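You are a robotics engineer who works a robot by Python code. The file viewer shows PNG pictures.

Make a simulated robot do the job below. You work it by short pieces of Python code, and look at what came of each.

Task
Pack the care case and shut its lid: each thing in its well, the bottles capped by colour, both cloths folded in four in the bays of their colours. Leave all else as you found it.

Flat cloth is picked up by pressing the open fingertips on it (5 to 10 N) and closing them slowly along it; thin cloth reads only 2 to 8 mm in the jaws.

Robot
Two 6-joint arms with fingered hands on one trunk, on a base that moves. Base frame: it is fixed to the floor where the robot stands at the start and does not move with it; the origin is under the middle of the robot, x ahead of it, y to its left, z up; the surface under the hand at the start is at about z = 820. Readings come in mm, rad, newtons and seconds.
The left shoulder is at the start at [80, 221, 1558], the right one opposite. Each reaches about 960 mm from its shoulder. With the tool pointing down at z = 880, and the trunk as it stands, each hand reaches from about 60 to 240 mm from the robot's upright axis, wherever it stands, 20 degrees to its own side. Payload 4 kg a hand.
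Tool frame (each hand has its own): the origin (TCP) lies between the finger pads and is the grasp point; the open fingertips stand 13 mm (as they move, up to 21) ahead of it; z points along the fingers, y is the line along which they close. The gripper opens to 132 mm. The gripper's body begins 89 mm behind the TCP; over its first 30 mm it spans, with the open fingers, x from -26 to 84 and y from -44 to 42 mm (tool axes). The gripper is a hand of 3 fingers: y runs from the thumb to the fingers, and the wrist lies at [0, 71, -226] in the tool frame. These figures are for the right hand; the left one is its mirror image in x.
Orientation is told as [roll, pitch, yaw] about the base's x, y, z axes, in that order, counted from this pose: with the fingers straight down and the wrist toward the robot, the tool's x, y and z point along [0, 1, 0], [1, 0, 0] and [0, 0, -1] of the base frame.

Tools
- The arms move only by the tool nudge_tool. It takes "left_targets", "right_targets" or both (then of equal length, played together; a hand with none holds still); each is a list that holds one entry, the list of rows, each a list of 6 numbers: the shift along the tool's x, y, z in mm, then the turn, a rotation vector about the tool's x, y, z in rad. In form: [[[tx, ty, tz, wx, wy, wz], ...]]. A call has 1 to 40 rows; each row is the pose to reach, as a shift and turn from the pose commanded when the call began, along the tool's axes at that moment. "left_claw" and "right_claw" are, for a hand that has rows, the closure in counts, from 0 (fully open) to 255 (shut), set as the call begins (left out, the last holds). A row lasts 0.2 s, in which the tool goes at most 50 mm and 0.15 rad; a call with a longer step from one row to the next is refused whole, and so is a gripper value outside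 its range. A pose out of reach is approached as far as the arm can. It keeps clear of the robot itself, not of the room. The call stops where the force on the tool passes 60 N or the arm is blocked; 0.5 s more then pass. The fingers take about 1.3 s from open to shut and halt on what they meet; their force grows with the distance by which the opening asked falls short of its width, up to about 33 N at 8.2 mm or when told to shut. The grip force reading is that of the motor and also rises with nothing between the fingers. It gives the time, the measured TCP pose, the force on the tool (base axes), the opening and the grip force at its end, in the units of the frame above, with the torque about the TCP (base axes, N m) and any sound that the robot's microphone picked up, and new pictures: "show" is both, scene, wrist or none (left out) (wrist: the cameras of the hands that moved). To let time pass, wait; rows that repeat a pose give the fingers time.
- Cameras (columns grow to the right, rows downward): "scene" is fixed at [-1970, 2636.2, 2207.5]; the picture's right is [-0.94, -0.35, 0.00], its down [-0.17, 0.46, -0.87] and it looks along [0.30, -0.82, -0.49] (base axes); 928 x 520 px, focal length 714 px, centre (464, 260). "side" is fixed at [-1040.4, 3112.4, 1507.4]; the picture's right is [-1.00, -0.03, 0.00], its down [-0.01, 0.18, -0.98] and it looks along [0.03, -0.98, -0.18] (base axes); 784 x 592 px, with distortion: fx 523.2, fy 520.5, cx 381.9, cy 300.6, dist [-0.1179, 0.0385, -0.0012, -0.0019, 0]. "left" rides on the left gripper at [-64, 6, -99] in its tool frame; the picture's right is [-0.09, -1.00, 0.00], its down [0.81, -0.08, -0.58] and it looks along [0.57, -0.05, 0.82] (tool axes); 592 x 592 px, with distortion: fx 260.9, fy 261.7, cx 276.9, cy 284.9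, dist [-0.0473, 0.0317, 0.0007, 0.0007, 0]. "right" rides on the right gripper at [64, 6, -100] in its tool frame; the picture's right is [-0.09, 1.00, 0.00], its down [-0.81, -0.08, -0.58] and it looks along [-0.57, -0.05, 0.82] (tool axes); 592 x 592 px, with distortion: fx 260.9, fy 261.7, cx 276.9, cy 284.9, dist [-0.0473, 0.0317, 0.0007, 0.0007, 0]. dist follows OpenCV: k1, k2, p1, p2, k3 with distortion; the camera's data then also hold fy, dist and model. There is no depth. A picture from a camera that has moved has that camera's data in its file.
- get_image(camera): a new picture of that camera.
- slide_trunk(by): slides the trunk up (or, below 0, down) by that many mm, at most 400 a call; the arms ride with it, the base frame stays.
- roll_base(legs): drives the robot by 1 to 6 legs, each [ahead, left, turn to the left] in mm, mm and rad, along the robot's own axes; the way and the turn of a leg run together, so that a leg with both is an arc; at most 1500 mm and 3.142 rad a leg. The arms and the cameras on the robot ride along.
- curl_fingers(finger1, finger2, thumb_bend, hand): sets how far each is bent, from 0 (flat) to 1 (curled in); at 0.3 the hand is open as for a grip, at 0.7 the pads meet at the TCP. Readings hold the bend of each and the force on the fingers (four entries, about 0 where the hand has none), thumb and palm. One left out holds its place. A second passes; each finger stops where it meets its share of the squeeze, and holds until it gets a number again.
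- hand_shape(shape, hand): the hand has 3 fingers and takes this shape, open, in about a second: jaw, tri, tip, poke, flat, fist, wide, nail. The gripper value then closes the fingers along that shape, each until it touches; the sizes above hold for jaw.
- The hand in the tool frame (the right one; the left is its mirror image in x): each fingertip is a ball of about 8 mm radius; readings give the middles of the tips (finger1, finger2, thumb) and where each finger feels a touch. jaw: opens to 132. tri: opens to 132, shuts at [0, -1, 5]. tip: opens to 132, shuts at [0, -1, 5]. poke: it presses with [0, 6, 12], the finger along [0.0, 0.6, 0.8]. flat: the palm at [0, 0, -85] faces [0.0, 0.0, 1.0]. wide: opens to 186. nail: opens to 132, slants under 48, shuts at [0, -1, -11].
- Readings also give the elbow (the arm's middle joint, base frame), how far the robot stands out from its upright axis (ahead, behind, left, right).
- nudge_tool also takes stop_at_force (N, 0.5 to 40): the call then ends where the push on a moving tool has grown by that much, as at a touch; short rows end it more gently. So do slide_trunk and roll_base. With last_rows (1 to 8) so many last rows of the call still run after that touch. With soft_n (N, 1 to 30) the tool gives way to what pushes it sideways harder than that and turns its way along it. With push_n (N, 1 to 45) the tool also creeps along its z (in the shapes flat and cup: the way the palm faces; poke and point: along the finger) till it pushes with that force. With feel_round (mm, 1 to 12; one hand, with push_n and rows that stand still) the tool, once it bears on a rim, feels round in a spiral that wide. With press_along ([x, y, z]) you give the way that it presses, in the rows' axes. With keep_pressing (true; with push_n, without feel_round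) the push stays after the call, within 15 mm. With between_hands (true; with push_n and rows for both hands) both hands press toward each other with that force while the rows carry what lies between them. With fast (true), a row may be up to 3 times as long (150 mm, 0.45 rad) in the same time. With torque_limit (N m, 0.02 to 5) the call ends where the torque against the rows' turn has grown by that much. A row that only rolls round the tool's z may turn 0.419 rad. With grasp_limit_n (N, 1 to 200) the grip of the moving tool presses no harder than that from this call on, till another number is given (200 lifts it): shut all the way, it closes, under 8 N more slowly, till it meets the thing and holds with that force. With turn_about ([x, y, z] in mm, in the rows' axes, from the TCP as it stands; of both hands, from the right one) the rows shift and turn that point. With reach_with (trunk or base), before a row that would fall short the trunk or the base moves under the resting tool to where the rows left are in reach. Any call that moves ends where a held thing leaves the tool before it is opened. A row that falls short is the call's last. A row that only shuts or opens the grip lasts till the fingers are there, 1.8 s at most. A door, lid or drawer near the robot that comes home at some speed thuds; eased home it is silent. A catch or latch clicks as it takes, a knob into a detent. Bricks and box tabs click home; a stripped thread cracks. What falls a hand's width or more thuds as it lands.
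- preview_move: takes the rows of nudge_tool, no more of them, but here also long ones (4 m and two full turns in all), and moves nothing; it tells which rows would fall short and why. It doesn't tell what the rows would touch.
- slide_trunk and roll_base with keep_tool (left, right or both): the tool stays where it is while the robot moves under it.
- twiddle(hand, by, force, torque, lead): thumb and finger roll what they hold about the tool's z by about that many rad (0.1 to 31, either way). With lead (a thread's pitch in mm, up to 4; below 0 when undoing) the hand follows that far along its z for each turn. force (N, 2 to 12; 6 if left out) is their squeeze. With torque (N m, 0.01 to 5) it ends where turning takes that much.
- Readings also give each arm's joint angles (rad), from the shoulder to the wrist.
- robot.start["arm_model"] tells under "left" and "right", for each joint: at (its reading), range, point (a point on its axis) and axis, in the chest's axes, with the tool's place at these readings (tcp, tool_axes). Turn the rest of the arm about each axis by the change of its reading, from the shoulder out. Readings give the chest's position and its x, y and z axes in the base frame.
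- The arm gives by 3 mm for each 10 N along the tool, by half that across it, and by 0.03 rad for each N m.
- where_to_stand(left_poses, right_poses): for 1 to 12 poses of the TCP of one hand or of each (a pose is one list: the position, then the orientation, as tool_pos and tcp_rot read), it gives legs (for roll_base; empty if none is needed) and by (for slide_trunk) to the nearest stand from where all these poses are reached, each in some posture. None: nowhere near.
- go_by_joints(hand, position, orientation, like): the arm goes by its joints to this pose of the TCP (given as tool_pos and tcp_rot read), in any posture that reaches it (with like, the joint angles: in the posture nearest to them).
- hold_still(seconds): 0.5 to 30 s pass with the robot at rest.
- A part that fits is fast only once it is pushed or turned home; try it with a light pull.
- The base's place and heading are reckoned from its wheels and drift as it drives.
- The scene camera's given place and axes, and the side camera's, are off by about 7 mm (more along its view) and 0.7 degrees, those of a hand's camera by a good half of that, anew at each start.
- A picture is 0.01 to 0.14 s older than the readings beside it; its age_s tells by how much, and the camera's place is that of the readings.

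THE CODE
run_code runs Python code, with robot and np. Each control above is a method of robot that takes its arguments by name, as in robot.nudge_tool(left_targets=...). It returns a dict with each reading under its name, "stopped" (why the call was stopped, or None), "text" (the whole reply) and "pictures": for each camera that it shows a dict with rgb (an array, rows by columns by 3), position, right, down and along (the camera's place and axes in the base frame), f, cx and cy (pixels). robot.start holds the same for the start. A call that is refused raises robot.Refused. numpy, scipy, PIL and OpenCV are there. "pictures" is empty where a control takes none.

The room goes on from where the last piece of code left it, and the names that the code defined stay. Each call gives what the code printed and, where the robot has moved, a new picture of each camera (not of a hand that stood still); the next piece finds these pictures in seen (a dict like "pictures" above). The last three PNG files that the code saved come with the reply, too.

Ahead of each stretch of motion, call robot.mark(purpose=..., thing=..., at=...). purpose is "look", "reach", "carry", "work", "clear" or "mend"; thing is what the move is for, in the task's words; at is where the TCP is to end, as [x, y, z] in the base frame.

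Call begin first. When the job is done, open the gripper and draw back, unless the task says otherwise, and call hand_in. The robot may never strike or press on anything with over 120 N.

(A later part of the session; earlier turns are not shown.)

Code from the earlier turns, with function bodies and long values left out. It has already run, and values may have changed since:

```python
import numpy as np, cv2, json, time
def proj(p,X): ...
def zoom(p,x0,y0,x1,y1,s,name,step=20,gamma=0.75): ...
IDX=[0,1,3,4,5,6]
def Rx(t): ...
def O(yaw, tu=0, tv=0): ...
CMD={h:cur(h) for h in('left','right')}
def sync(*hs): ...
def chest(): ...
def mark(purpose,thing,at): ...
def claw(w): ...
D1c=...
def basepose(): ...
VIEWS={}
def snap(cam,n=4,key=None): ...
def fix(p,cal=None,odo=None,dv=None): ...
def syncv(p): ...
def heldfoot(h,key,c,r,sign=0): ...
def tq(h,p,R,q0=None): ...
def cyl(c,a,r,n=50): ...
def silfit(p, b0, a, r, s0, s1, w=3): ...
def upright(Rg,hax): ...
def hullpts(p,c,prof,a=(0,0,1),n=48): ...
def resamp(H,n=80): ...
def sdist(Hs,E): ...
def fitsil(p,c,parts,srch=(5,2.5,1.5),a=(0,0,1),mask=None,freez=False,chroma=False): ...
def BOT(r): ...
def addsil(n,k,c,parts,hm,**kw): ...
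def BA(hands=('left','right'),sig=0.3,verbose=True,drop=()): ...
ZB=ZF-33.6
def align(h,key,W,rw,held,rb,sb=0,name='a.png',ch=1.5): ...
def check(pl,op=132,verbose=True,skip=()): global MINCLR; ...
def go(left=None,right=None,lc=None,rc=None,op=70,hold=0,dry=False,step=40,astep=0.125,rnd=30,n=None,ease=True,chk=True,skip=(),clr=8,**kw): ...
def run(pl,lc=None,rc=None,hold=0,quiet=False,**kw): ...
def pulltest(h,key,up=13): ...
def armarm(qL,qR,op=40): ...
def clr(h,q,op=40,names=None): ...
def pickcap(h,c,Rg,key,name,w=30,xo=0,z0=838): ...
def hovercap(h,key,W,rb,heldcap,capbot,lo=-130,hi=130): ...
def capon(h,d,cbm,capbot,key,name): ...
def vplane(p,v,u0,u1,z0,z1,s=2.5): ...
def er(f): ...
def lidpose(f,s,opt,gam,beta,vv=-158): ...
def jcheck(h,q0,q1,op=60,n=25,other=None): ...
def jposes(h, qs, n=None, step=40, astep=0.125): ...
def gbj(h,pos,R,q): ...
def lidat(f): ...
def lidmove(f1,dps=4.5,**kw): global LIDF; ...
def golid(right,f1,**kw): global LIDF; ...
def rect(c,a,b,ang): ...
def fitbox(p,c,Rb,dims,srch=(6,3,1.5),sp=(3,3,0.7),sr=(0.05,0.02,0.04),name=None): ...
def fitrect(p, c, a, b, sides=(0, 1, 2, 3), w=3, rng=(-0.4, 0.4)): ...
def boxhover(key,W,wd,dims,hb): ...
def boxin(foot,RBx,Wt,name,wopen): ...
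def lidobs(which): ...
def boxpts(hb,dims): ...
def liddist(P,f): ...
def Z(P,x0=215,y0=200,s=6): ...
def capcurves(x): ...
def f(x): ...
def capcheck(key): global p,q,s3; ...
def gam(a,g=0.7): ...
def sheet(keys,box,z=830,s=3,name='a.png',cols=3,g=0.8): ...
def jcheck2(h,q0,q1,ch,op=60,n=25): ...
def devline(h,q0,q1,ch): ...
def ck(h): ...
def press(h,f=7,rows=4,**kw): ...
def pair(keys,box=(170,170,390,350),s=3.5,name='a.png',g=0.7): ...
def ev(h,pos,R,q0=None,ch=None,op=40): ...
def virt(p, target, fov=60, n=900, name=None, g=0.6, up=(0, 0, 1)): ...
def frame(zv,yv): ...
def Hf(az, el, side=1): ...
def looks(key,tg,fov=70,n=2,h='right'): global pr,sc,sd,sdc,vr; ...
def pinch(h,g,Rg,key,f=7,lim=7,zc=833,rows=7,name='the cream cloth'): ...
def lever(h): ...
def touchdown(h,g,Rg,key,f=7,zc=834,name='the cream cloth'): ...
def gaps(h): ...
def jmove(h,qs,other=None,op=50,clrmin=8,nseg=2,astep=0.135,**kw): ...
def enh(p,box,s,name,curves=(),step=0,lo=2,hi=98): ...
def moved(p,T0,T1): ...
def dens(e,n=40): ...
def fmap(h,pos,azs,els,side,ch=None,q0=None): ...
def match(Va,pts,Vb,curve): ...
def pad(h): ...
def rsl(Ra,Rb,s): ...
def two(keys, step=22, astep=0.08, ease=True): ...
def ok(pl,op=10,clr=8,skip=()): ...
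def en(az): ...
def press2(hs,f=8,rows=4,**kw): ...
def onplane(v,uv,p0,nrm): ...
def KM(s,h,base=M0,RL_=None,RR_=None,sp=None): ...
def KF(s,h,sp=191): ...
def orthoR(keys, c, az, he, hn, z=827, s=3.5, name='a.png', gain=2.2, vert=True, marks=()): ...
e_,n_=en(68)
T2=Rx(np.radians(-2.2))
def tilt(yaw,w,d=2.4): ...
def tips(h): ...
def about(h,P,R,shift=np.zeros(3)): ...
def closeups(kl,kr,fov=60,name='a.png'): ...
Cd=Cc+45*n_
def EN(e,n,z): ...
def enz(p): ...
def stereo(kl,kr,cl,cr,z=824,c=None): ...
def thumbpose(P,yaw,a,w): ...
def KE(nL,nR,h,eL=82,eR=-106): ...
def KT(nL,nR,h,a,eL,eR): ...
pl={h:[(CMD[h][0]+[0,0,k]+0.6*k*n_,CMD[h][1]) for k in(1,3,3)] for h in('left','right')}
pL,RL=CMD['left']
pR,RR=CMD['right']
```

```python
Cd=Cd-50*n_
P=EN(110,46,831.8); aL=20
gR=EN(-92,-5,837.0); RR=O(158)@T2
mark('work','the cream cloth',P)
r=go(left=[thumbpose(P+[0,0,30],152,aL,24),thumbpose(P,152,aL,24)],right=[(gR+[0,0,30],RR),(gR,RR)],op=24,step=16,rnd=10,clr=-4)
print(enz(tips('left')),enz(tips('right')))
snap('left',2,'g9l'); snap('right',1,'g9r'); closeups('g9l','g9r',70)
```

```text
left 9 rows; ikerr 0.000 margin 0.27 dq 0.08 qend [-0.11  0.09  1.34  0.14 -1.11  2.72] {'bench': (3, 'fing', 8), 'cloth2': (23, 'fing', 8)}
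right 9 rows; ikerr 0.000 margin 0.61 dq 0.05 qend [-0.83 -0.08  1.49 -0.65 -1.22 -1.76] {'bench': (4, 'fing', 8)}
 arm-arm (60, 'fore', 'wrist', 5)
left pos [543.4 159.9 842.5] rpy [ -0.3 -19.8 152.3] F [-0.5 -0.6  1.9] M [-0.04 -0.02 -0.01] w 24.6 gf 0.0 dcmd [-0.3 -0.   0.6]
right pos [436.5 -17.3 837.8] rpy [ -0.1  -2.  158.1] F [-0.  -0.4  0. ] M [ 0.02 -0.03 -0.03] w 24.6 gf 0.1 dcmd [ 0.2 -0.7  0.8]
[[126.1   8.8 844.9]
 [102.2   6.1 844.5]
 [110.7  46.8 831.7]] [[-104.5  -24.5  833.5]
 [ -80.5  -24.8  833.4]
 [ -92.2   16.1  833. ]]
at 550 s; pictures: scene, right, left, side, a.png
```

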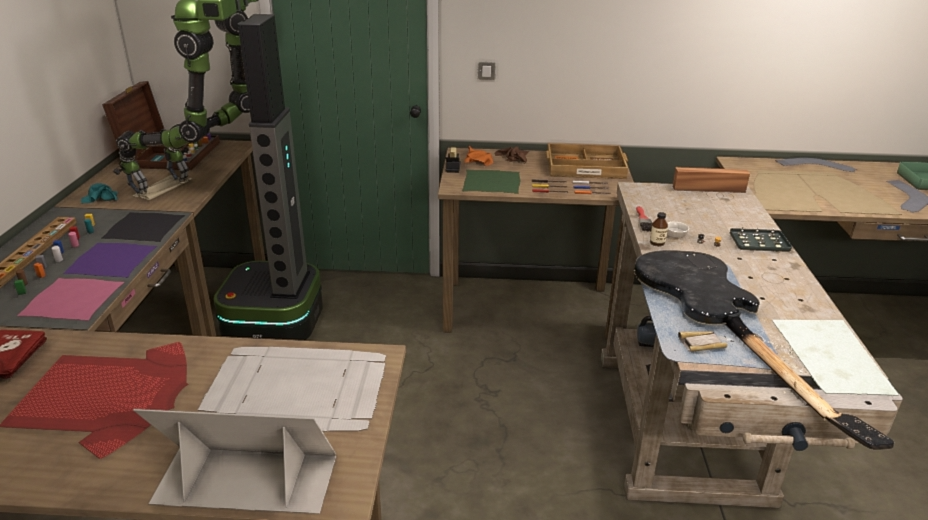

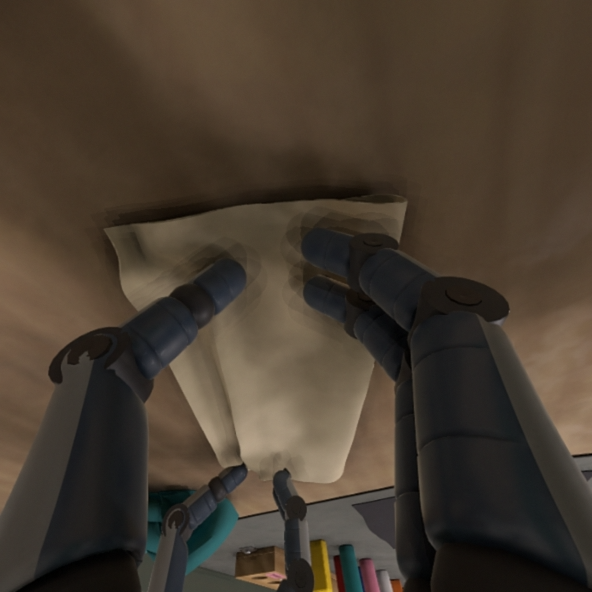

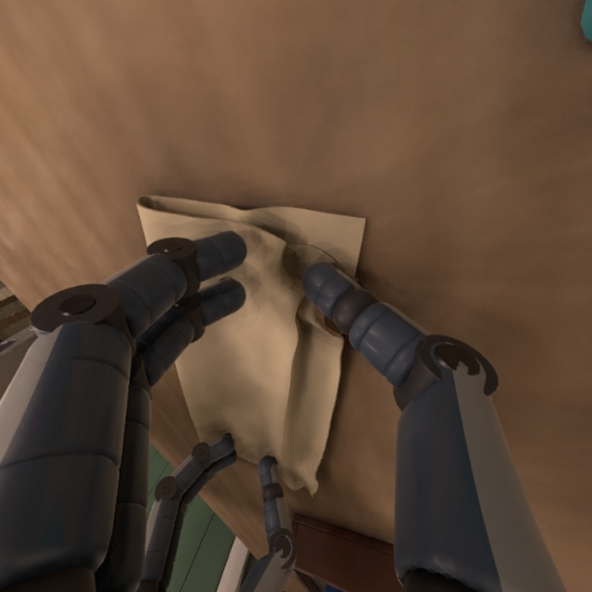

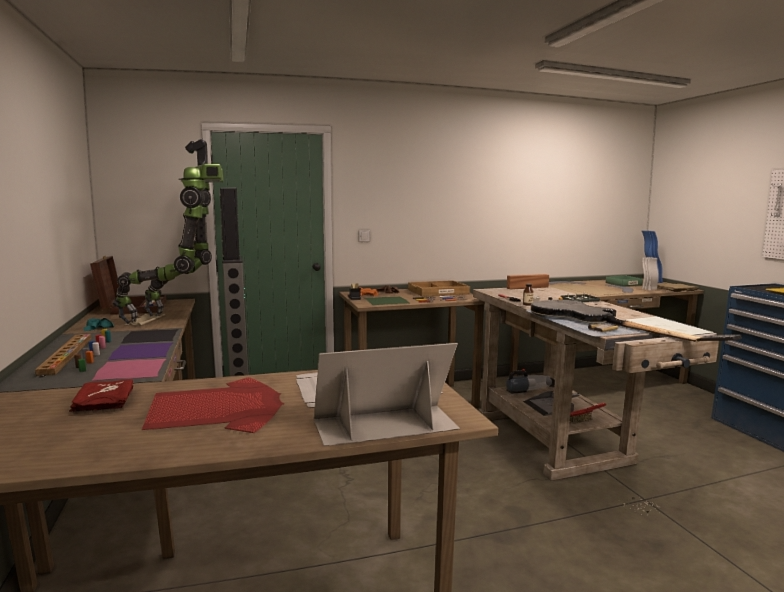

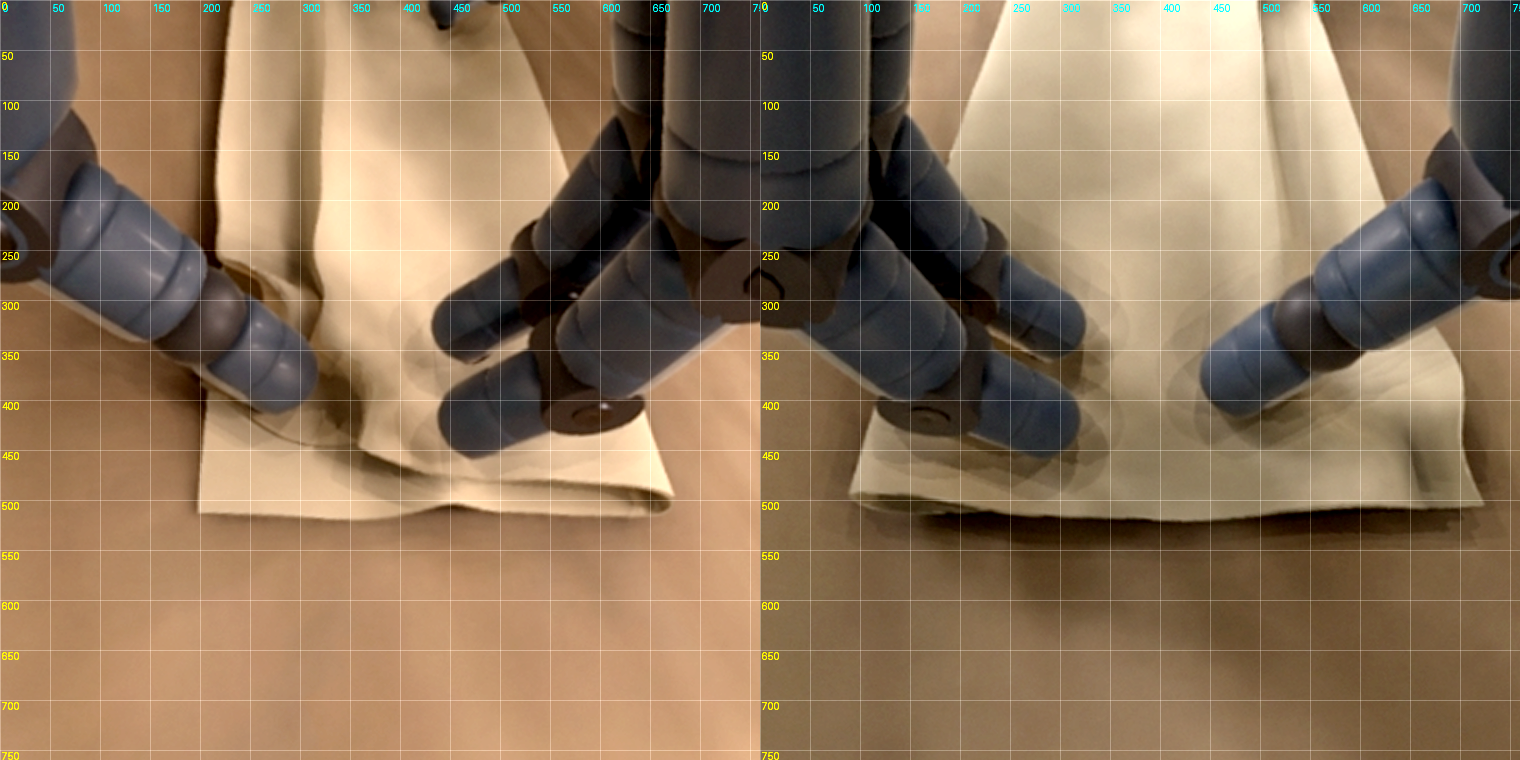

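```python
gR2=gR-[0,0,3.2]
pl={'left':[thumbpose(P,152,aL,24)]*2+[thumbpose(P+k*e_+0.25*k*n_,152,aL,24) for k in(6,12,17,17)],'right':[(gR2,RR)]*6}
r=run(pl)
snap('left',2,'h0l'); snap('right',1,'h0r')
r=run({'left':[(CMD['left'][0]+[0,0,k],CMD['left'][1]) for k in(8,22,40)],'right':[(gR2+[0,0,k],RR) for k in(8,22,40)]},quiet=True)
snap('left',3,'h1l'); snap('right',3,'h1r')
orthoR(['h1l','h1r'],Cd,68,170,90,z=824,s=3.4)
```

```text
left pos [553.3 173.1 843.3] rpy [ -0.2 -19.8 152.2] F [-0.3 -0.2  0.9] M [-0.03 -0.04  0.01] w 23.8 gf 0.0 dcmd [-0.7 -0.9  1.4]
right pos [436.3 -17.  835.8] rpy [ -0.1  -1.8 158.1] F [0.3 0.1 5.1] M [-0.04 -0.09  0.01] w 23.9 gf 0.0 dcmd [ 0.  -0.4  2. ]
cams (e,n,h): [array([186.,  64., 142.]), array([-152.,   -9.,  140.])]
at 553 s; pictures: scene, right, left, side, a.png
```

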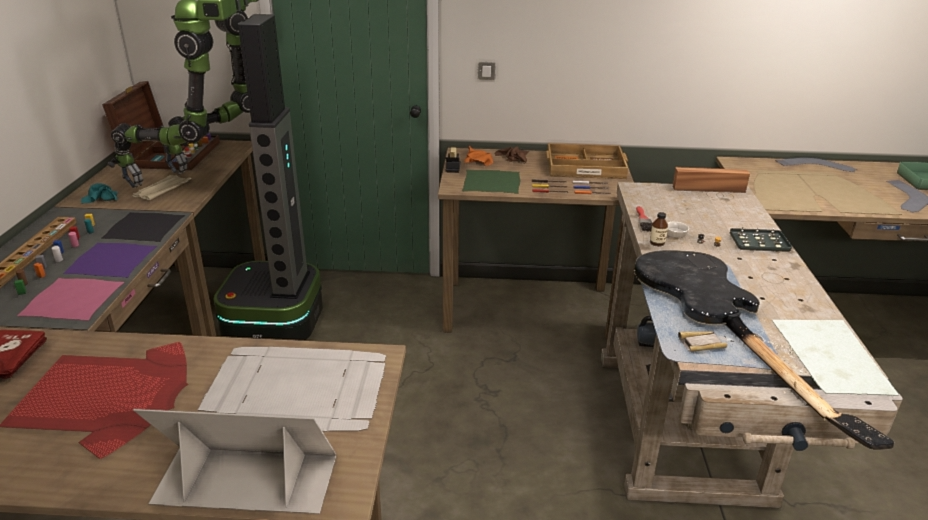

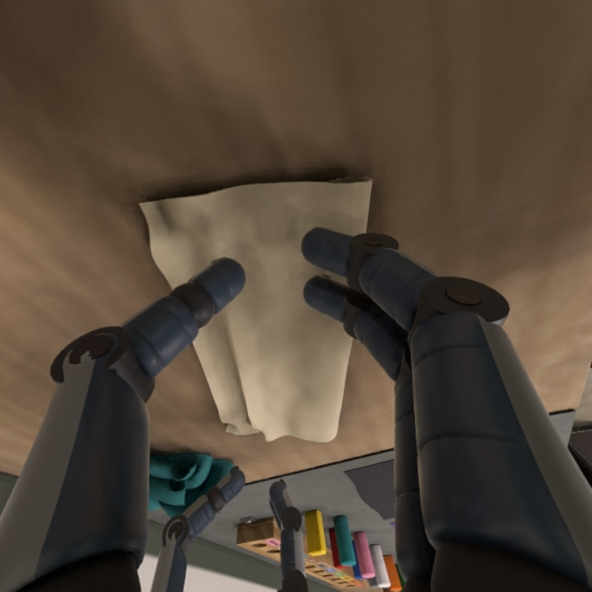

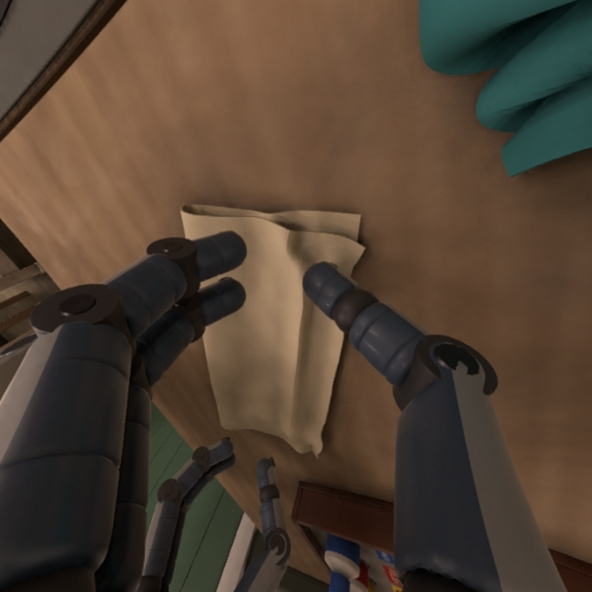

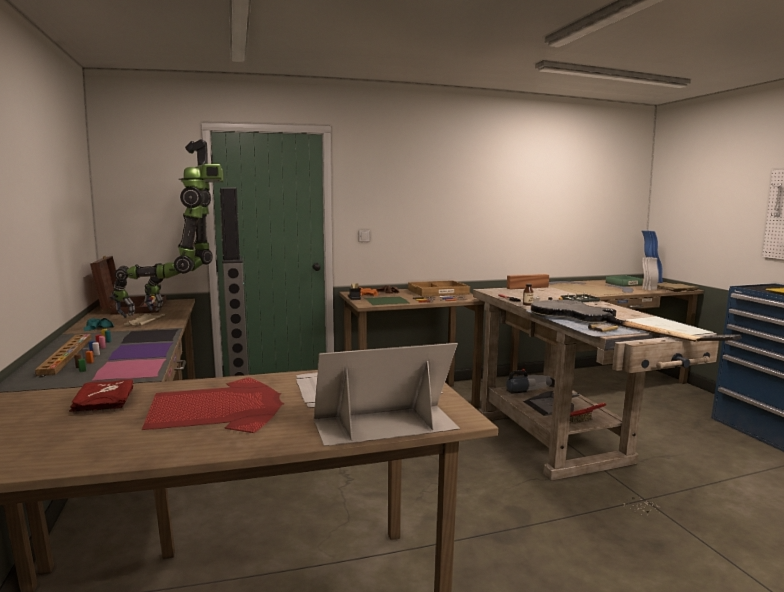

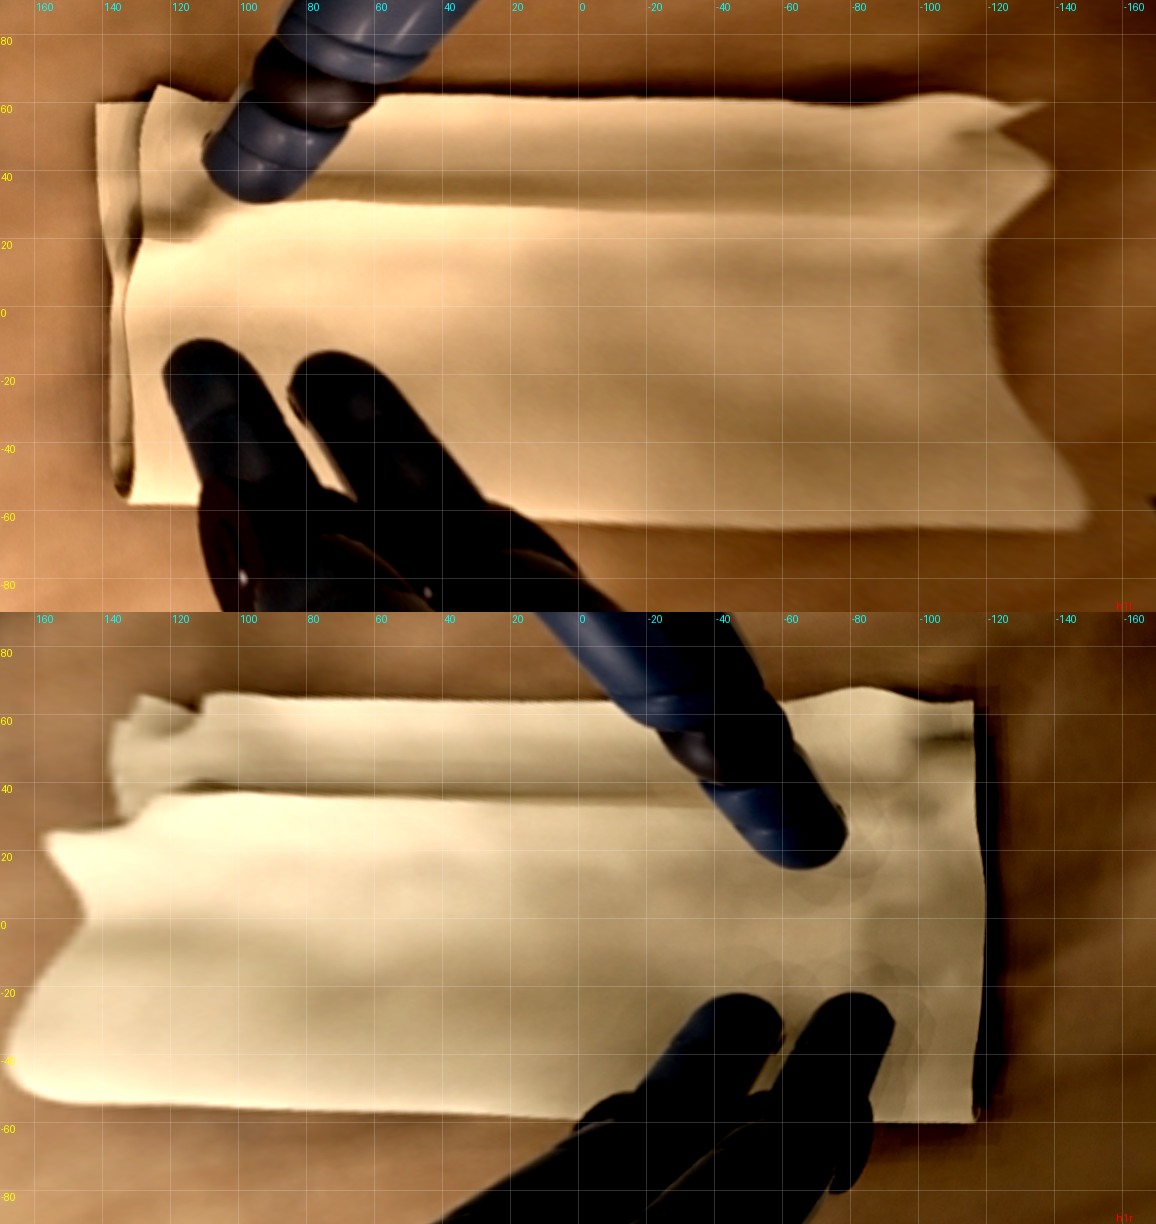

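```python
G=EN(10,2,836); print(G)
for yaw in(68,):
  for z in(836,900,1000,1040):
    q,e,m,c=ev('left',np.r_[G[:2],z],O(yaw)@T2); print(z,q[IDX].round(2),round(e,3),m,c)
q0=q; c0=chest(); print(c0[0],basepose())
for b in[(73,-22),(120,-120),(148,-168),(140,-230)]:
  for dz in(0,-80,-160):
    ch=(c0[0]+[b[0]-73,b[1]+22,dz],c0[1]); out=[]
    for p,a in[((630,-530,1010),0),((630,-530,965),0),((630,-480,900),25),((630,-430,850),42)]:
        q,e,m,c=ev('left',p,O(90)@Rx(np.radians(a)),q0=q0,ch=ch,op=10); out.append((round(e,3),m,{k:v for k,v in c.items() if k not in('bench','case') and v<15}))
    print(b,dz,out,q[IDX].round(2))
```

```text
[480.96  75.4  836.  ]
836 [-0.18 -0.02  1.43  0.65 -1.56  1.32] 0.0 0.45 {'bench': 2}
900 [-0.18 -0.06  1.65  0.65 -1.71  1.43] 0.0 0.3 {}
1000 [-0.18 -0.04  1.93  0.7  -1.94  1.62] 0.0 0.07 {}
1040 [-0.18 -0.01  2.01  0.73 -2.01  1.7 ] 0.025 0.0 {}
[  74.65  -20.26 1533.7 ] (array([ 73.09, -25.64]), np.float64(-0.0030000000000000027))
(73, -22) 0 [(np.float64(0.543), np.float64(0.0), {}), (np.float64(0.568), np.float64(0.47), {}), (np.float64(0.692), np.float64(0.2), {}), (np.float64(0.482), np.float64(0.48), {})] [-0.72  0.6   0.51  2.05 -0.68  0.84]
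(73, -22) -80 [(np.float64(0.451), np.float64(0.0), {}), (np.float64(0.5), np.float64(0.0), {}), (np.float64(0.41), np.float64(0.42), {}), (np.float64(0.286), np.float64(0.5), {})] [-0.72  0.67  0.53  1.85 -0.72  1.08]
(73, -22) -160 [(np.float64(0.386), np.float64(0.0), {}), (np.float64(0.419), np.float64(0.0), {}), (np.float64(0.18), np.float64(0.56), {}), (np.float64(0.122), np.float64(0.53), {})] [-0.72  0.74  0.57  1.67 -0.77  1.3 ]
(120, -120) 0 [(np.float64(0.2), np.float64(0.0), {}), (np.float64(0.274), np.float64(0.0), {}), (np.float64(0.136), np.float64(0.55), {}), (np.float64(0.205), np.float64(0.53), {})] [-0.65  0.5   0.56  1.86 -0.86  0.97]
(120, -120) -80 [(np.float64(0.094), np.float64(0.0), {}), (np.float64(0.149), np.float64(0.0), {}), (np.float64(0.0), np.float64(0.45), {'lid1': -6}), (np.float64(0.025), np.float64(0.0), {'lid1': -27, 'lid2': -1})] [-0.65  0.89  0.03  1.97 -1.01  0.72]
(120, -120) -160 [(np.float64(0.005), np.float64(0.08), {}), (np.float64(0.258), np.float64(0.35), {}), (np.float64(0.0), np.float64(0.89), {'lid1': -6}), (np.float64(0.0), np.float64(0.88), {'lid1': -6})] [-0.65  0.5   0.91  1.52 -0.91  1.48]
(148, -168) 0 [(np.float64(0.0), np.float64(0.33), {}), (np.float64(0.09), np.float64(0.0), {}), (np.float64(0.0), np.float64(0.36), {'lid1': -6}), (np.float64(0.09), np.float64(0.56), {'lid1': 11})] [-0.61  0.43  0.6   1.81 -0.94  0.98]
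(148, -168) -80 [(np.float64(0.0), np.float64(0.61), {}), (np.float64(0.0), np.float64(0.6), {}), (np.float64(0.0), np.float64(0.94), {'lid1': -6}), (np.float64(0.0), np.float64(0.76), {'lid1': -6})] [-0.6   0.41  0.8   1.66 -0.95  1.23]
(148, -168) -160 [(np.float64(0.0), np.float64(0.52), {}), (np.float64(0.0), np.float64(0.56), {}), (np.float64(0.0), np.float64(0.9), {'lid1': -6}), (np.float64(0.0), np.float64(1.05), {'lid1': -6})] [-0.6   0.32  1.19  1.45 -0.96  1.59]
(140, -230) 0 [(np.float64(0.0), np.float64(0.73), {}), (np.float64(0.0), np.float64(0.64), {}), (np.float64(0.0), np.float64(0.74), {'lid1': -6}), (np.float64(0.066), np.float64(0.16), {'lid1': -1})] [-0.48  0.6   0.19  1.83 -1.12  0.77]
(140, -230) -80 [(np.float64(0.0), np.float64(0.61), {}), (np.float64(0.0), np.float64(0.67), {}), (np.float64(0.0), np.float64(1.03), {'lid1': -6}), (np.float64(0.0), np.float64(0.91), {'lid1': -6})] [-0.48  0.31  0.95  1.58 -1.07  1.3 ]
(140, -230) -160 [(np.float64(0.0), np.float64(0.52), {}), (np.float64(0.0), np.float64(0.57), {}), (np.float64(0.0), np.float64(0.9), {'lid1': -6}), (np.float64(0.0), np.float64(0.92), {'lid1': -6})] [-0.48  0.24  1.3   1.43 -1.08  1.61]
at 553 s; pictures: none, as the robot has not moved
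```

```python
RG=O(68)@Rx(np.radians(-2.6)); G=EN(10,2,836)
mark('reach','the cream cloth',G)
r=go(left=[(EN(75,20,905),O(115)@Rx(np.radians(-9))),(G+[0,0,50],RG)],right=[(np.array([400,-110,950.]),O(155)),(np.array([310,-290,1020.]),O(140))],op=44,lc=claw(44))
if r:
    snap('left',3,'h2l'); orthoR(['h2l'],Cd,68,170,90,z=825,s=3.4,marks=list(tips('left')))
```

```text
left 15 rows; ikerr 0.000 margin 0.33 dq 0.10 qend [-0.19 -0.05  1.61  0.64 -1.68  1.41] {'bench': (42, 'fing', 0), 'cloth2': (33, 'fing', 0)}
right 15 rows; ikerr 0.000 margin 0.09 dq 0.13 qend [ 0.03 -0.78  2.48 -0.45 -1.15 -2.4 ] {}
 arm-arm (75, 'fore', 'wrist', 0)
left pos [480.9  75.  886.3] rpy [-0.2 -2.9 68.1] F [-0.3 -0.5  0.2] M [-0.02 -0.02 -0.03] w 43.6 gf 0.0 dcmd [-0.1 -0.3  0.3]
right pos [ 310.2 -291.4 1019.1] rpy [ -0.1   0.1 140.1] F [-0.3 -0.5 -0.5] M [-0.01 -0.01 -0.06] w 23.6 gf 0.1 dcmd [ 0.2 -1.4 -0.9]
cams (e,n,h): [array([  8.,  64., 149.])]
at 556 s; pictures: scene, right, left, side, a.png
```

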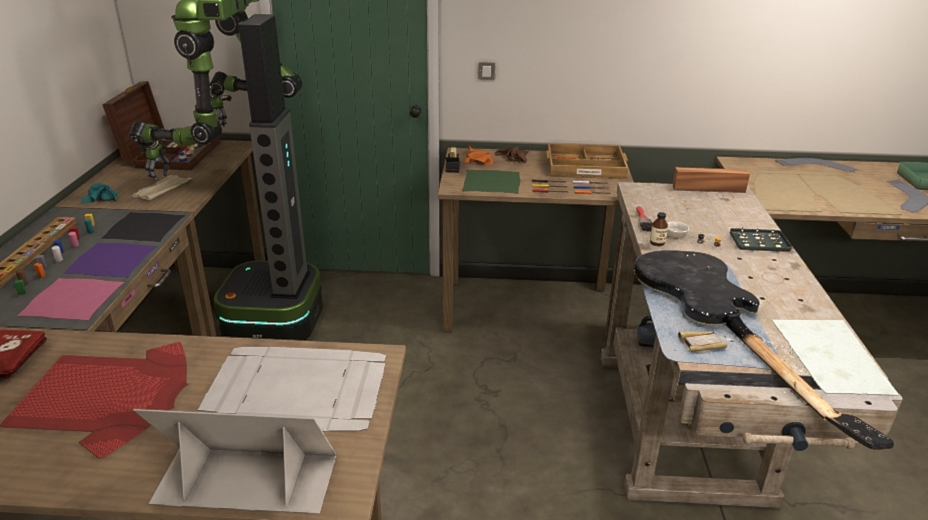

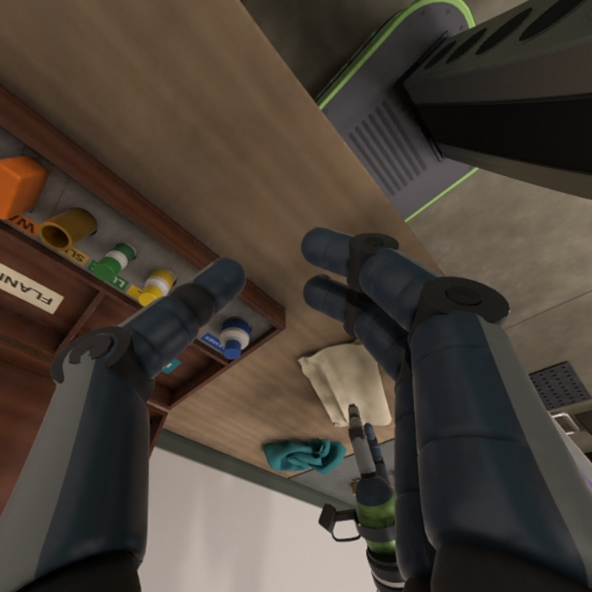

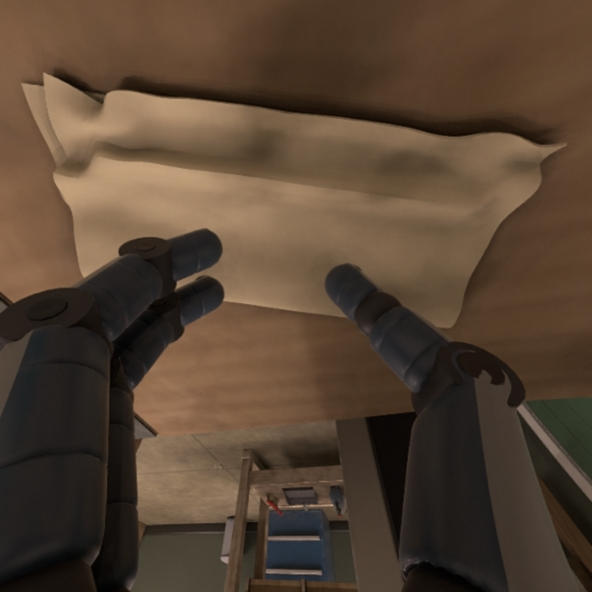

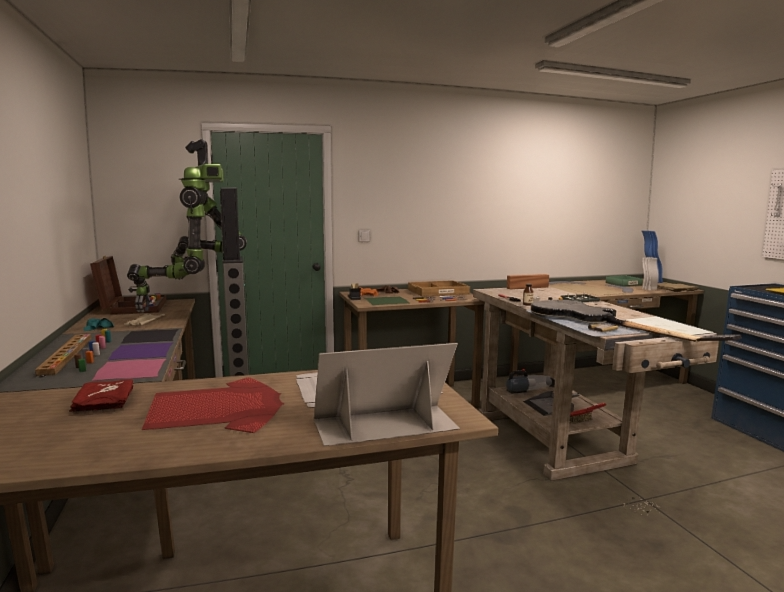

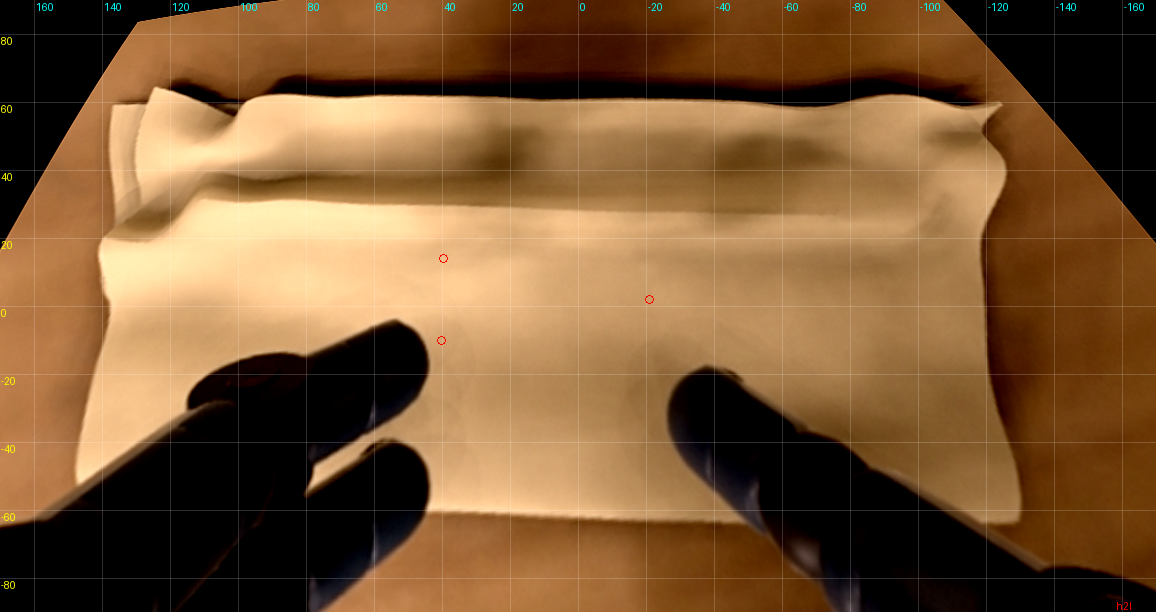

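```python
G=EN(9.5,3,840); RG=O(68)@Rx(np.radians(-2.2))
r=run({'left':[(G+[0,0,k],RG) for k in(34,20,9,2,0)]},lc=claw(49),quiet=True)
r=press2(['left'],8,4); print(lever('left'))
pa=[float(x) for x in CMD['left'][1].T@np.array([0,0,-1.])]
mark('work','the cream cloth',CMD['left'][0])
r=run({'left':[CMD['left']]*10},lc=255,grasp_limit_n=7,push_n=8,press_along=pa); sync('left')
print(gaps('left'),lever('left'))
snap('left',3,'h3l'); snap('right',2,'h3r'); orthoR(['h3l','h3r'],Cd,68,170,90,z=825,s=3.4,marks=list(tips('left')))
```

```text
left pos [482.5  73.4 835.9] rpy [-0.3 -2.1 68.2] F [-1.1 -0.3  8.5] M [-0.3   0.15 -0.02] w 49.4 gf 0.1 dcmd [ 0.8 -1.2 -4.1]
(1.4, -38.6, 8.5)
left pos [482.4  73.3 836.7] rpy [-0.2 -2.2 68.3] F [-0.4  2.1  7.7] M [-0.05  0.03  0.01] w 1.0 gf 5.2 dcmd [-0.1 -0.1  0.8]
[21.3 18.2] (-1.0, -11.3, 7.6)
cams (e,n,h): [array([ 9., 67., 99.]), array([-449.,  -43.,  285.])]
at 561 s; pictures: scene, left, side, a.png
```

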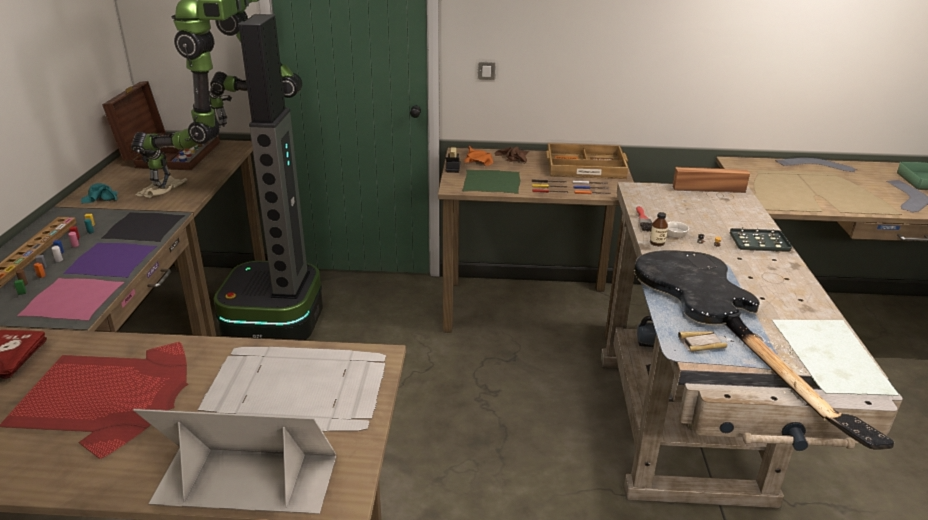

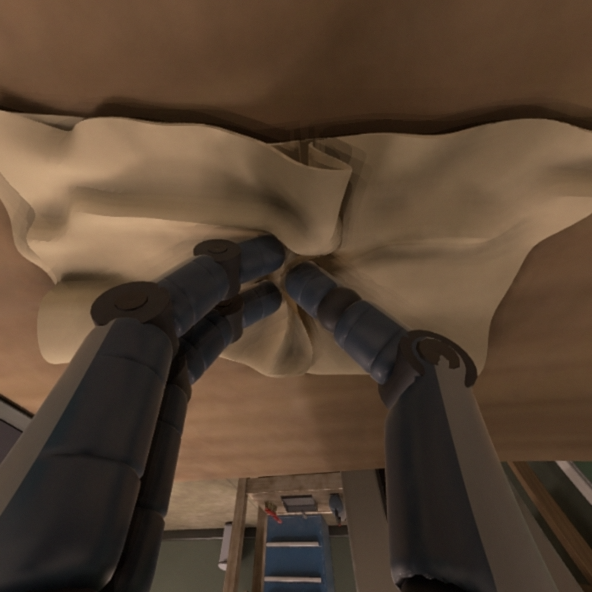

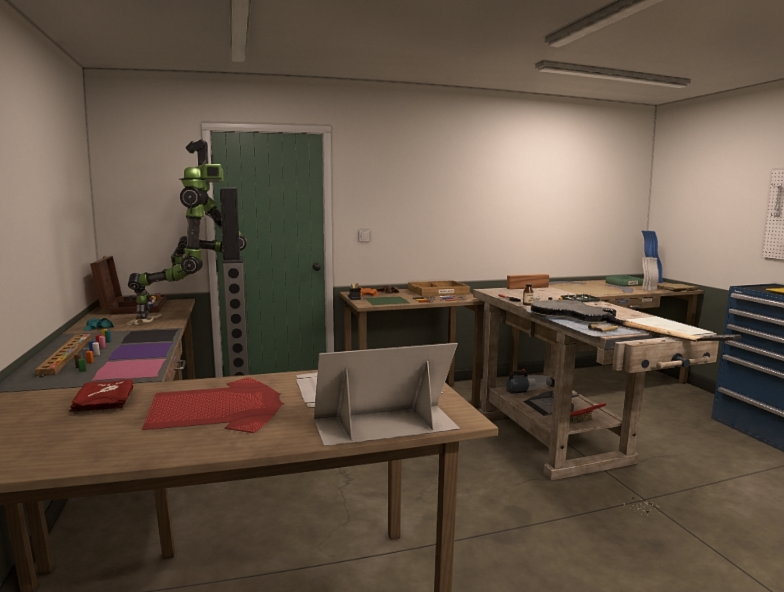

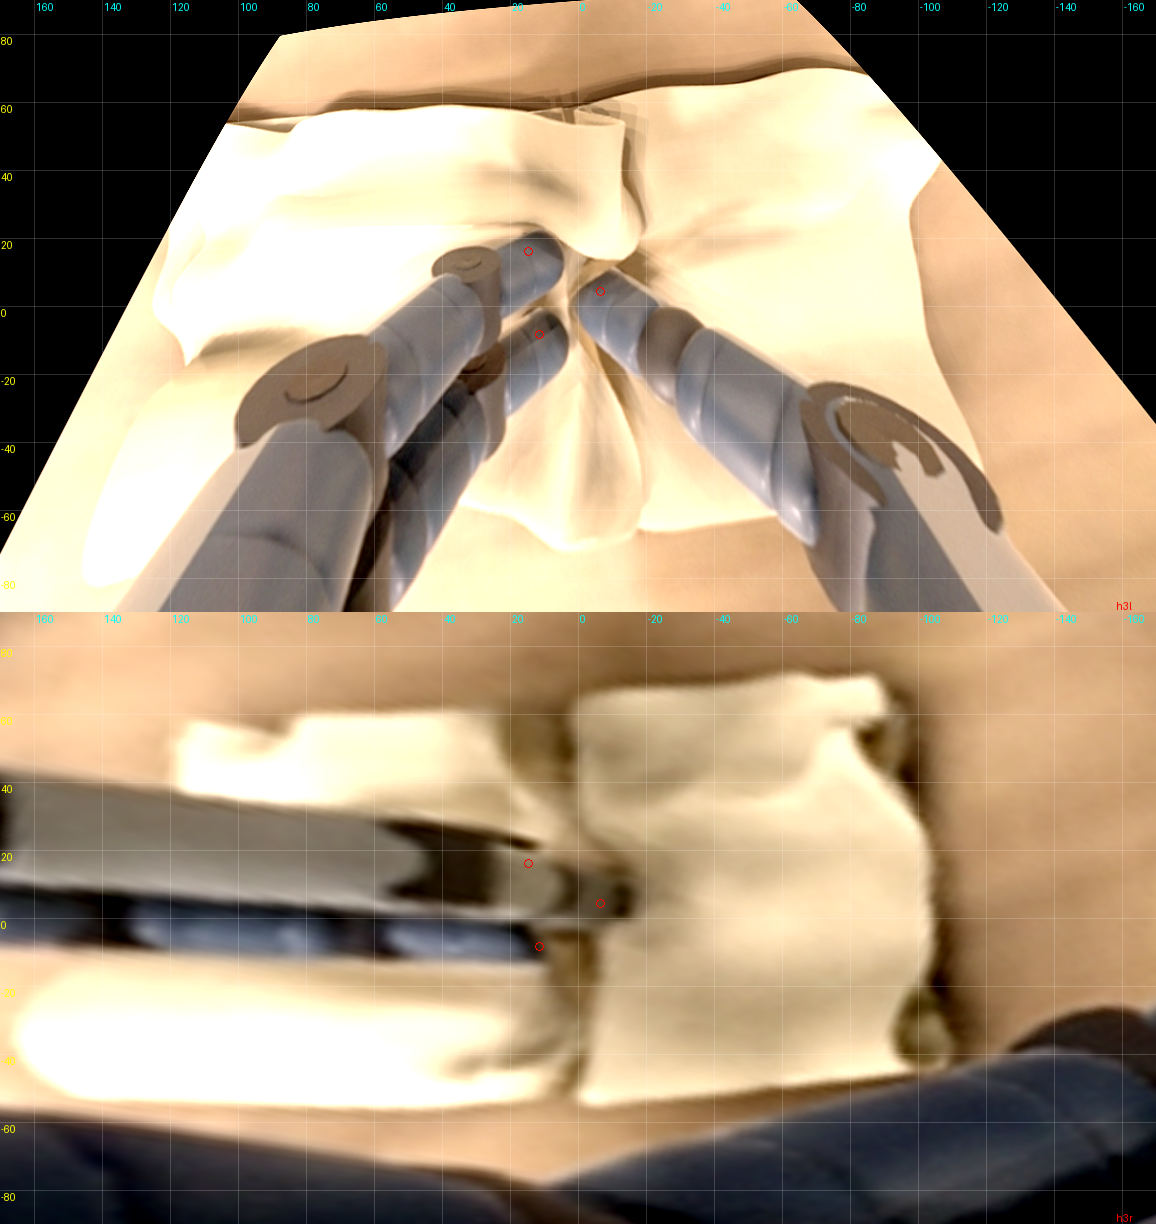

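```python
t,R=CMD['left']; mark('carry','the cream cloth',[630,-430,850])
pl={'left':[(t+[0,0,k],R) for k in(1,3,8,15,24,35,48,62)]}
r=run(pl); sync('left'); print(gaps('left'))
snap('left',2,'h4l'); snap('right',2,'h4r'); virt(fix(VIEWS['h4r']),t+[0,0,30],34,800,'a.png');
```

```text
left pos [481.2  72.4 895.1] rpy [-0.1 -2.3 68.4] F [-0.1 -0.4 -0.4] M [ 0.02 -0.04 -0.01] w 0.1 gf 6.7 dcmd [-1.2 -0.9 -3.6]
[15.5 15.5]
at 564 s; pictures: scene, left, side, a.png
```

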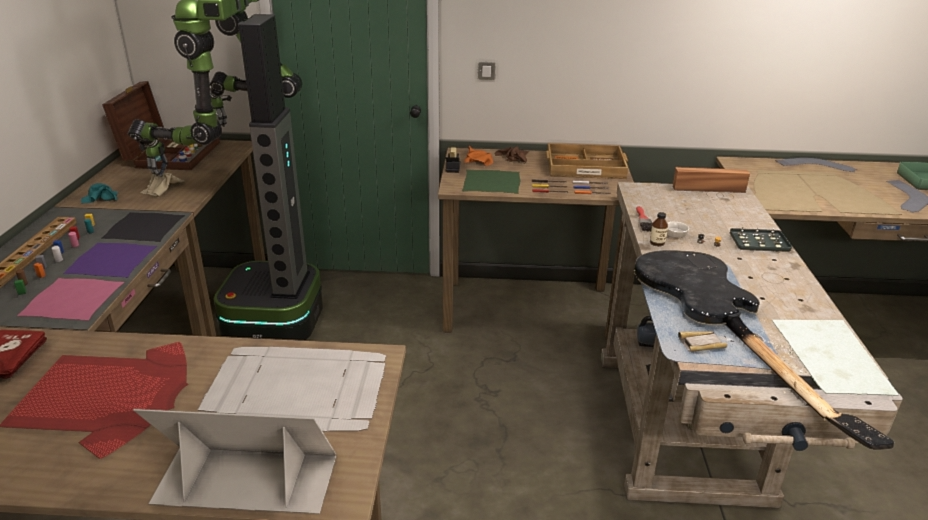

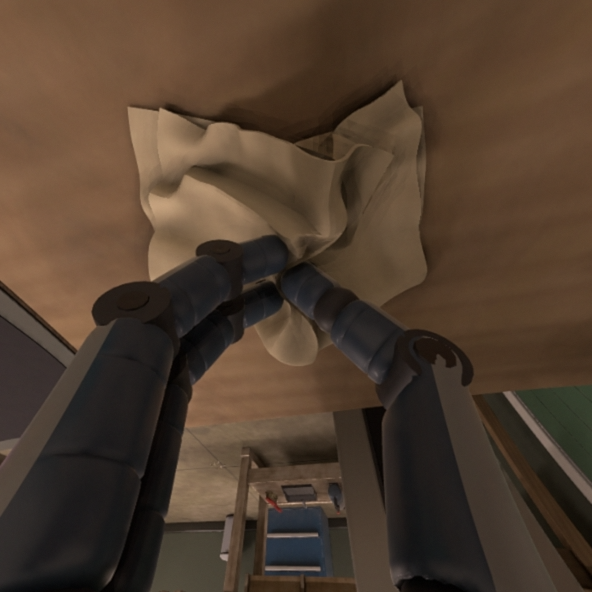

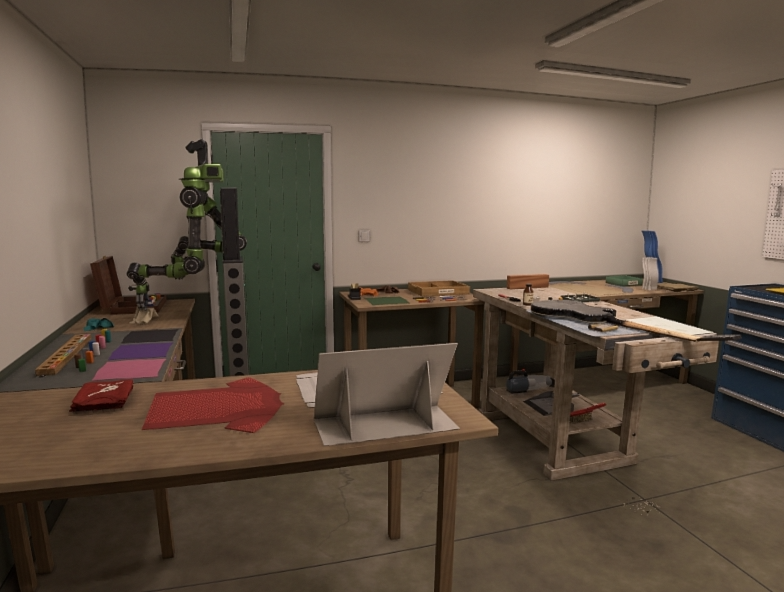

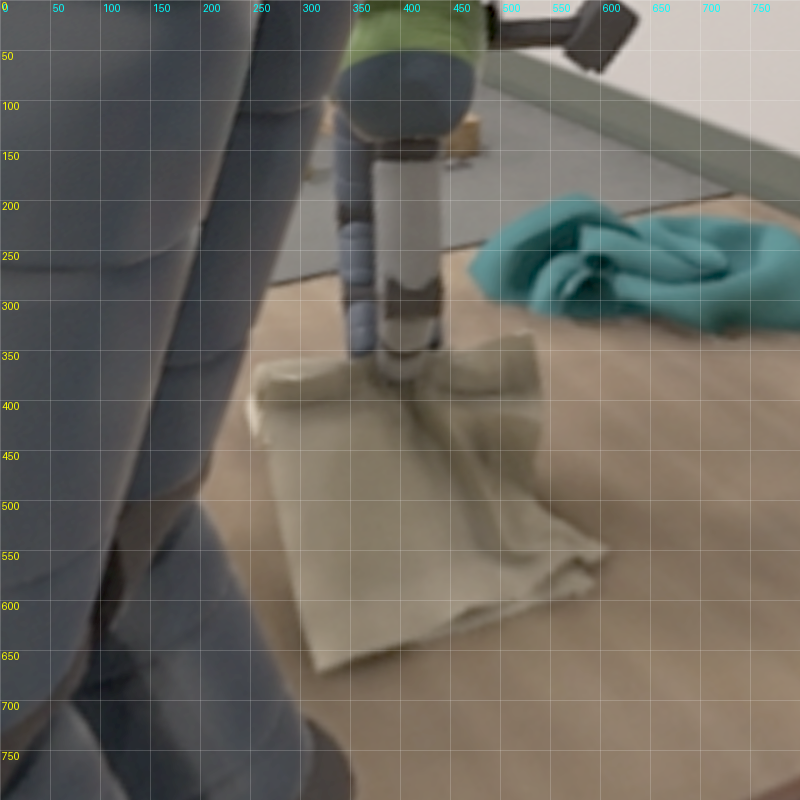

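```python
t,R=CMD['left']
r=go(left=[(t+[2,0,62],O(72)@Rx(np.radians(-2))),(np.array([545,40,1003.]),O(90))],op=5,step=18,astep=0.06)
if r:
    print(gaps('left')); t=CMD['left'][0]
    snap('left',2,'h5l'); snap('right',2,'h5r'); virt(fix(VIEWS['h5r']),t-[0,0,50],34,800,'a.png')
    sd=snap('side',3); sdc=dict(D1c); sdc['rgb']=sd['rgb']; u,v=proj(sdc,t-[0,0,50])[0].astype(int); zoom(sdc,u-24,v-24,u+24,v+24,14,'b.png',step=5,gamma=0.55)
```

```text
left 11 rows; ikerr 0.000 margin 0.24 dq 0.06 qend [-0.22  0.08  1.79  0.68 -1.66  1.93] {}
left pos [ 546.4   40.4 1001.9] rpy [ 0.3 -0.1 89.8] F [ 0.   0.7 -0.4] M [-0.01  0.01  0.04] w 0.1 gf 7.2 dcmd [ 1.4  0.4 -1.1]
[15.5 15.5]
at 567 s; pictures: scene, left, side, a.png, b.png
```

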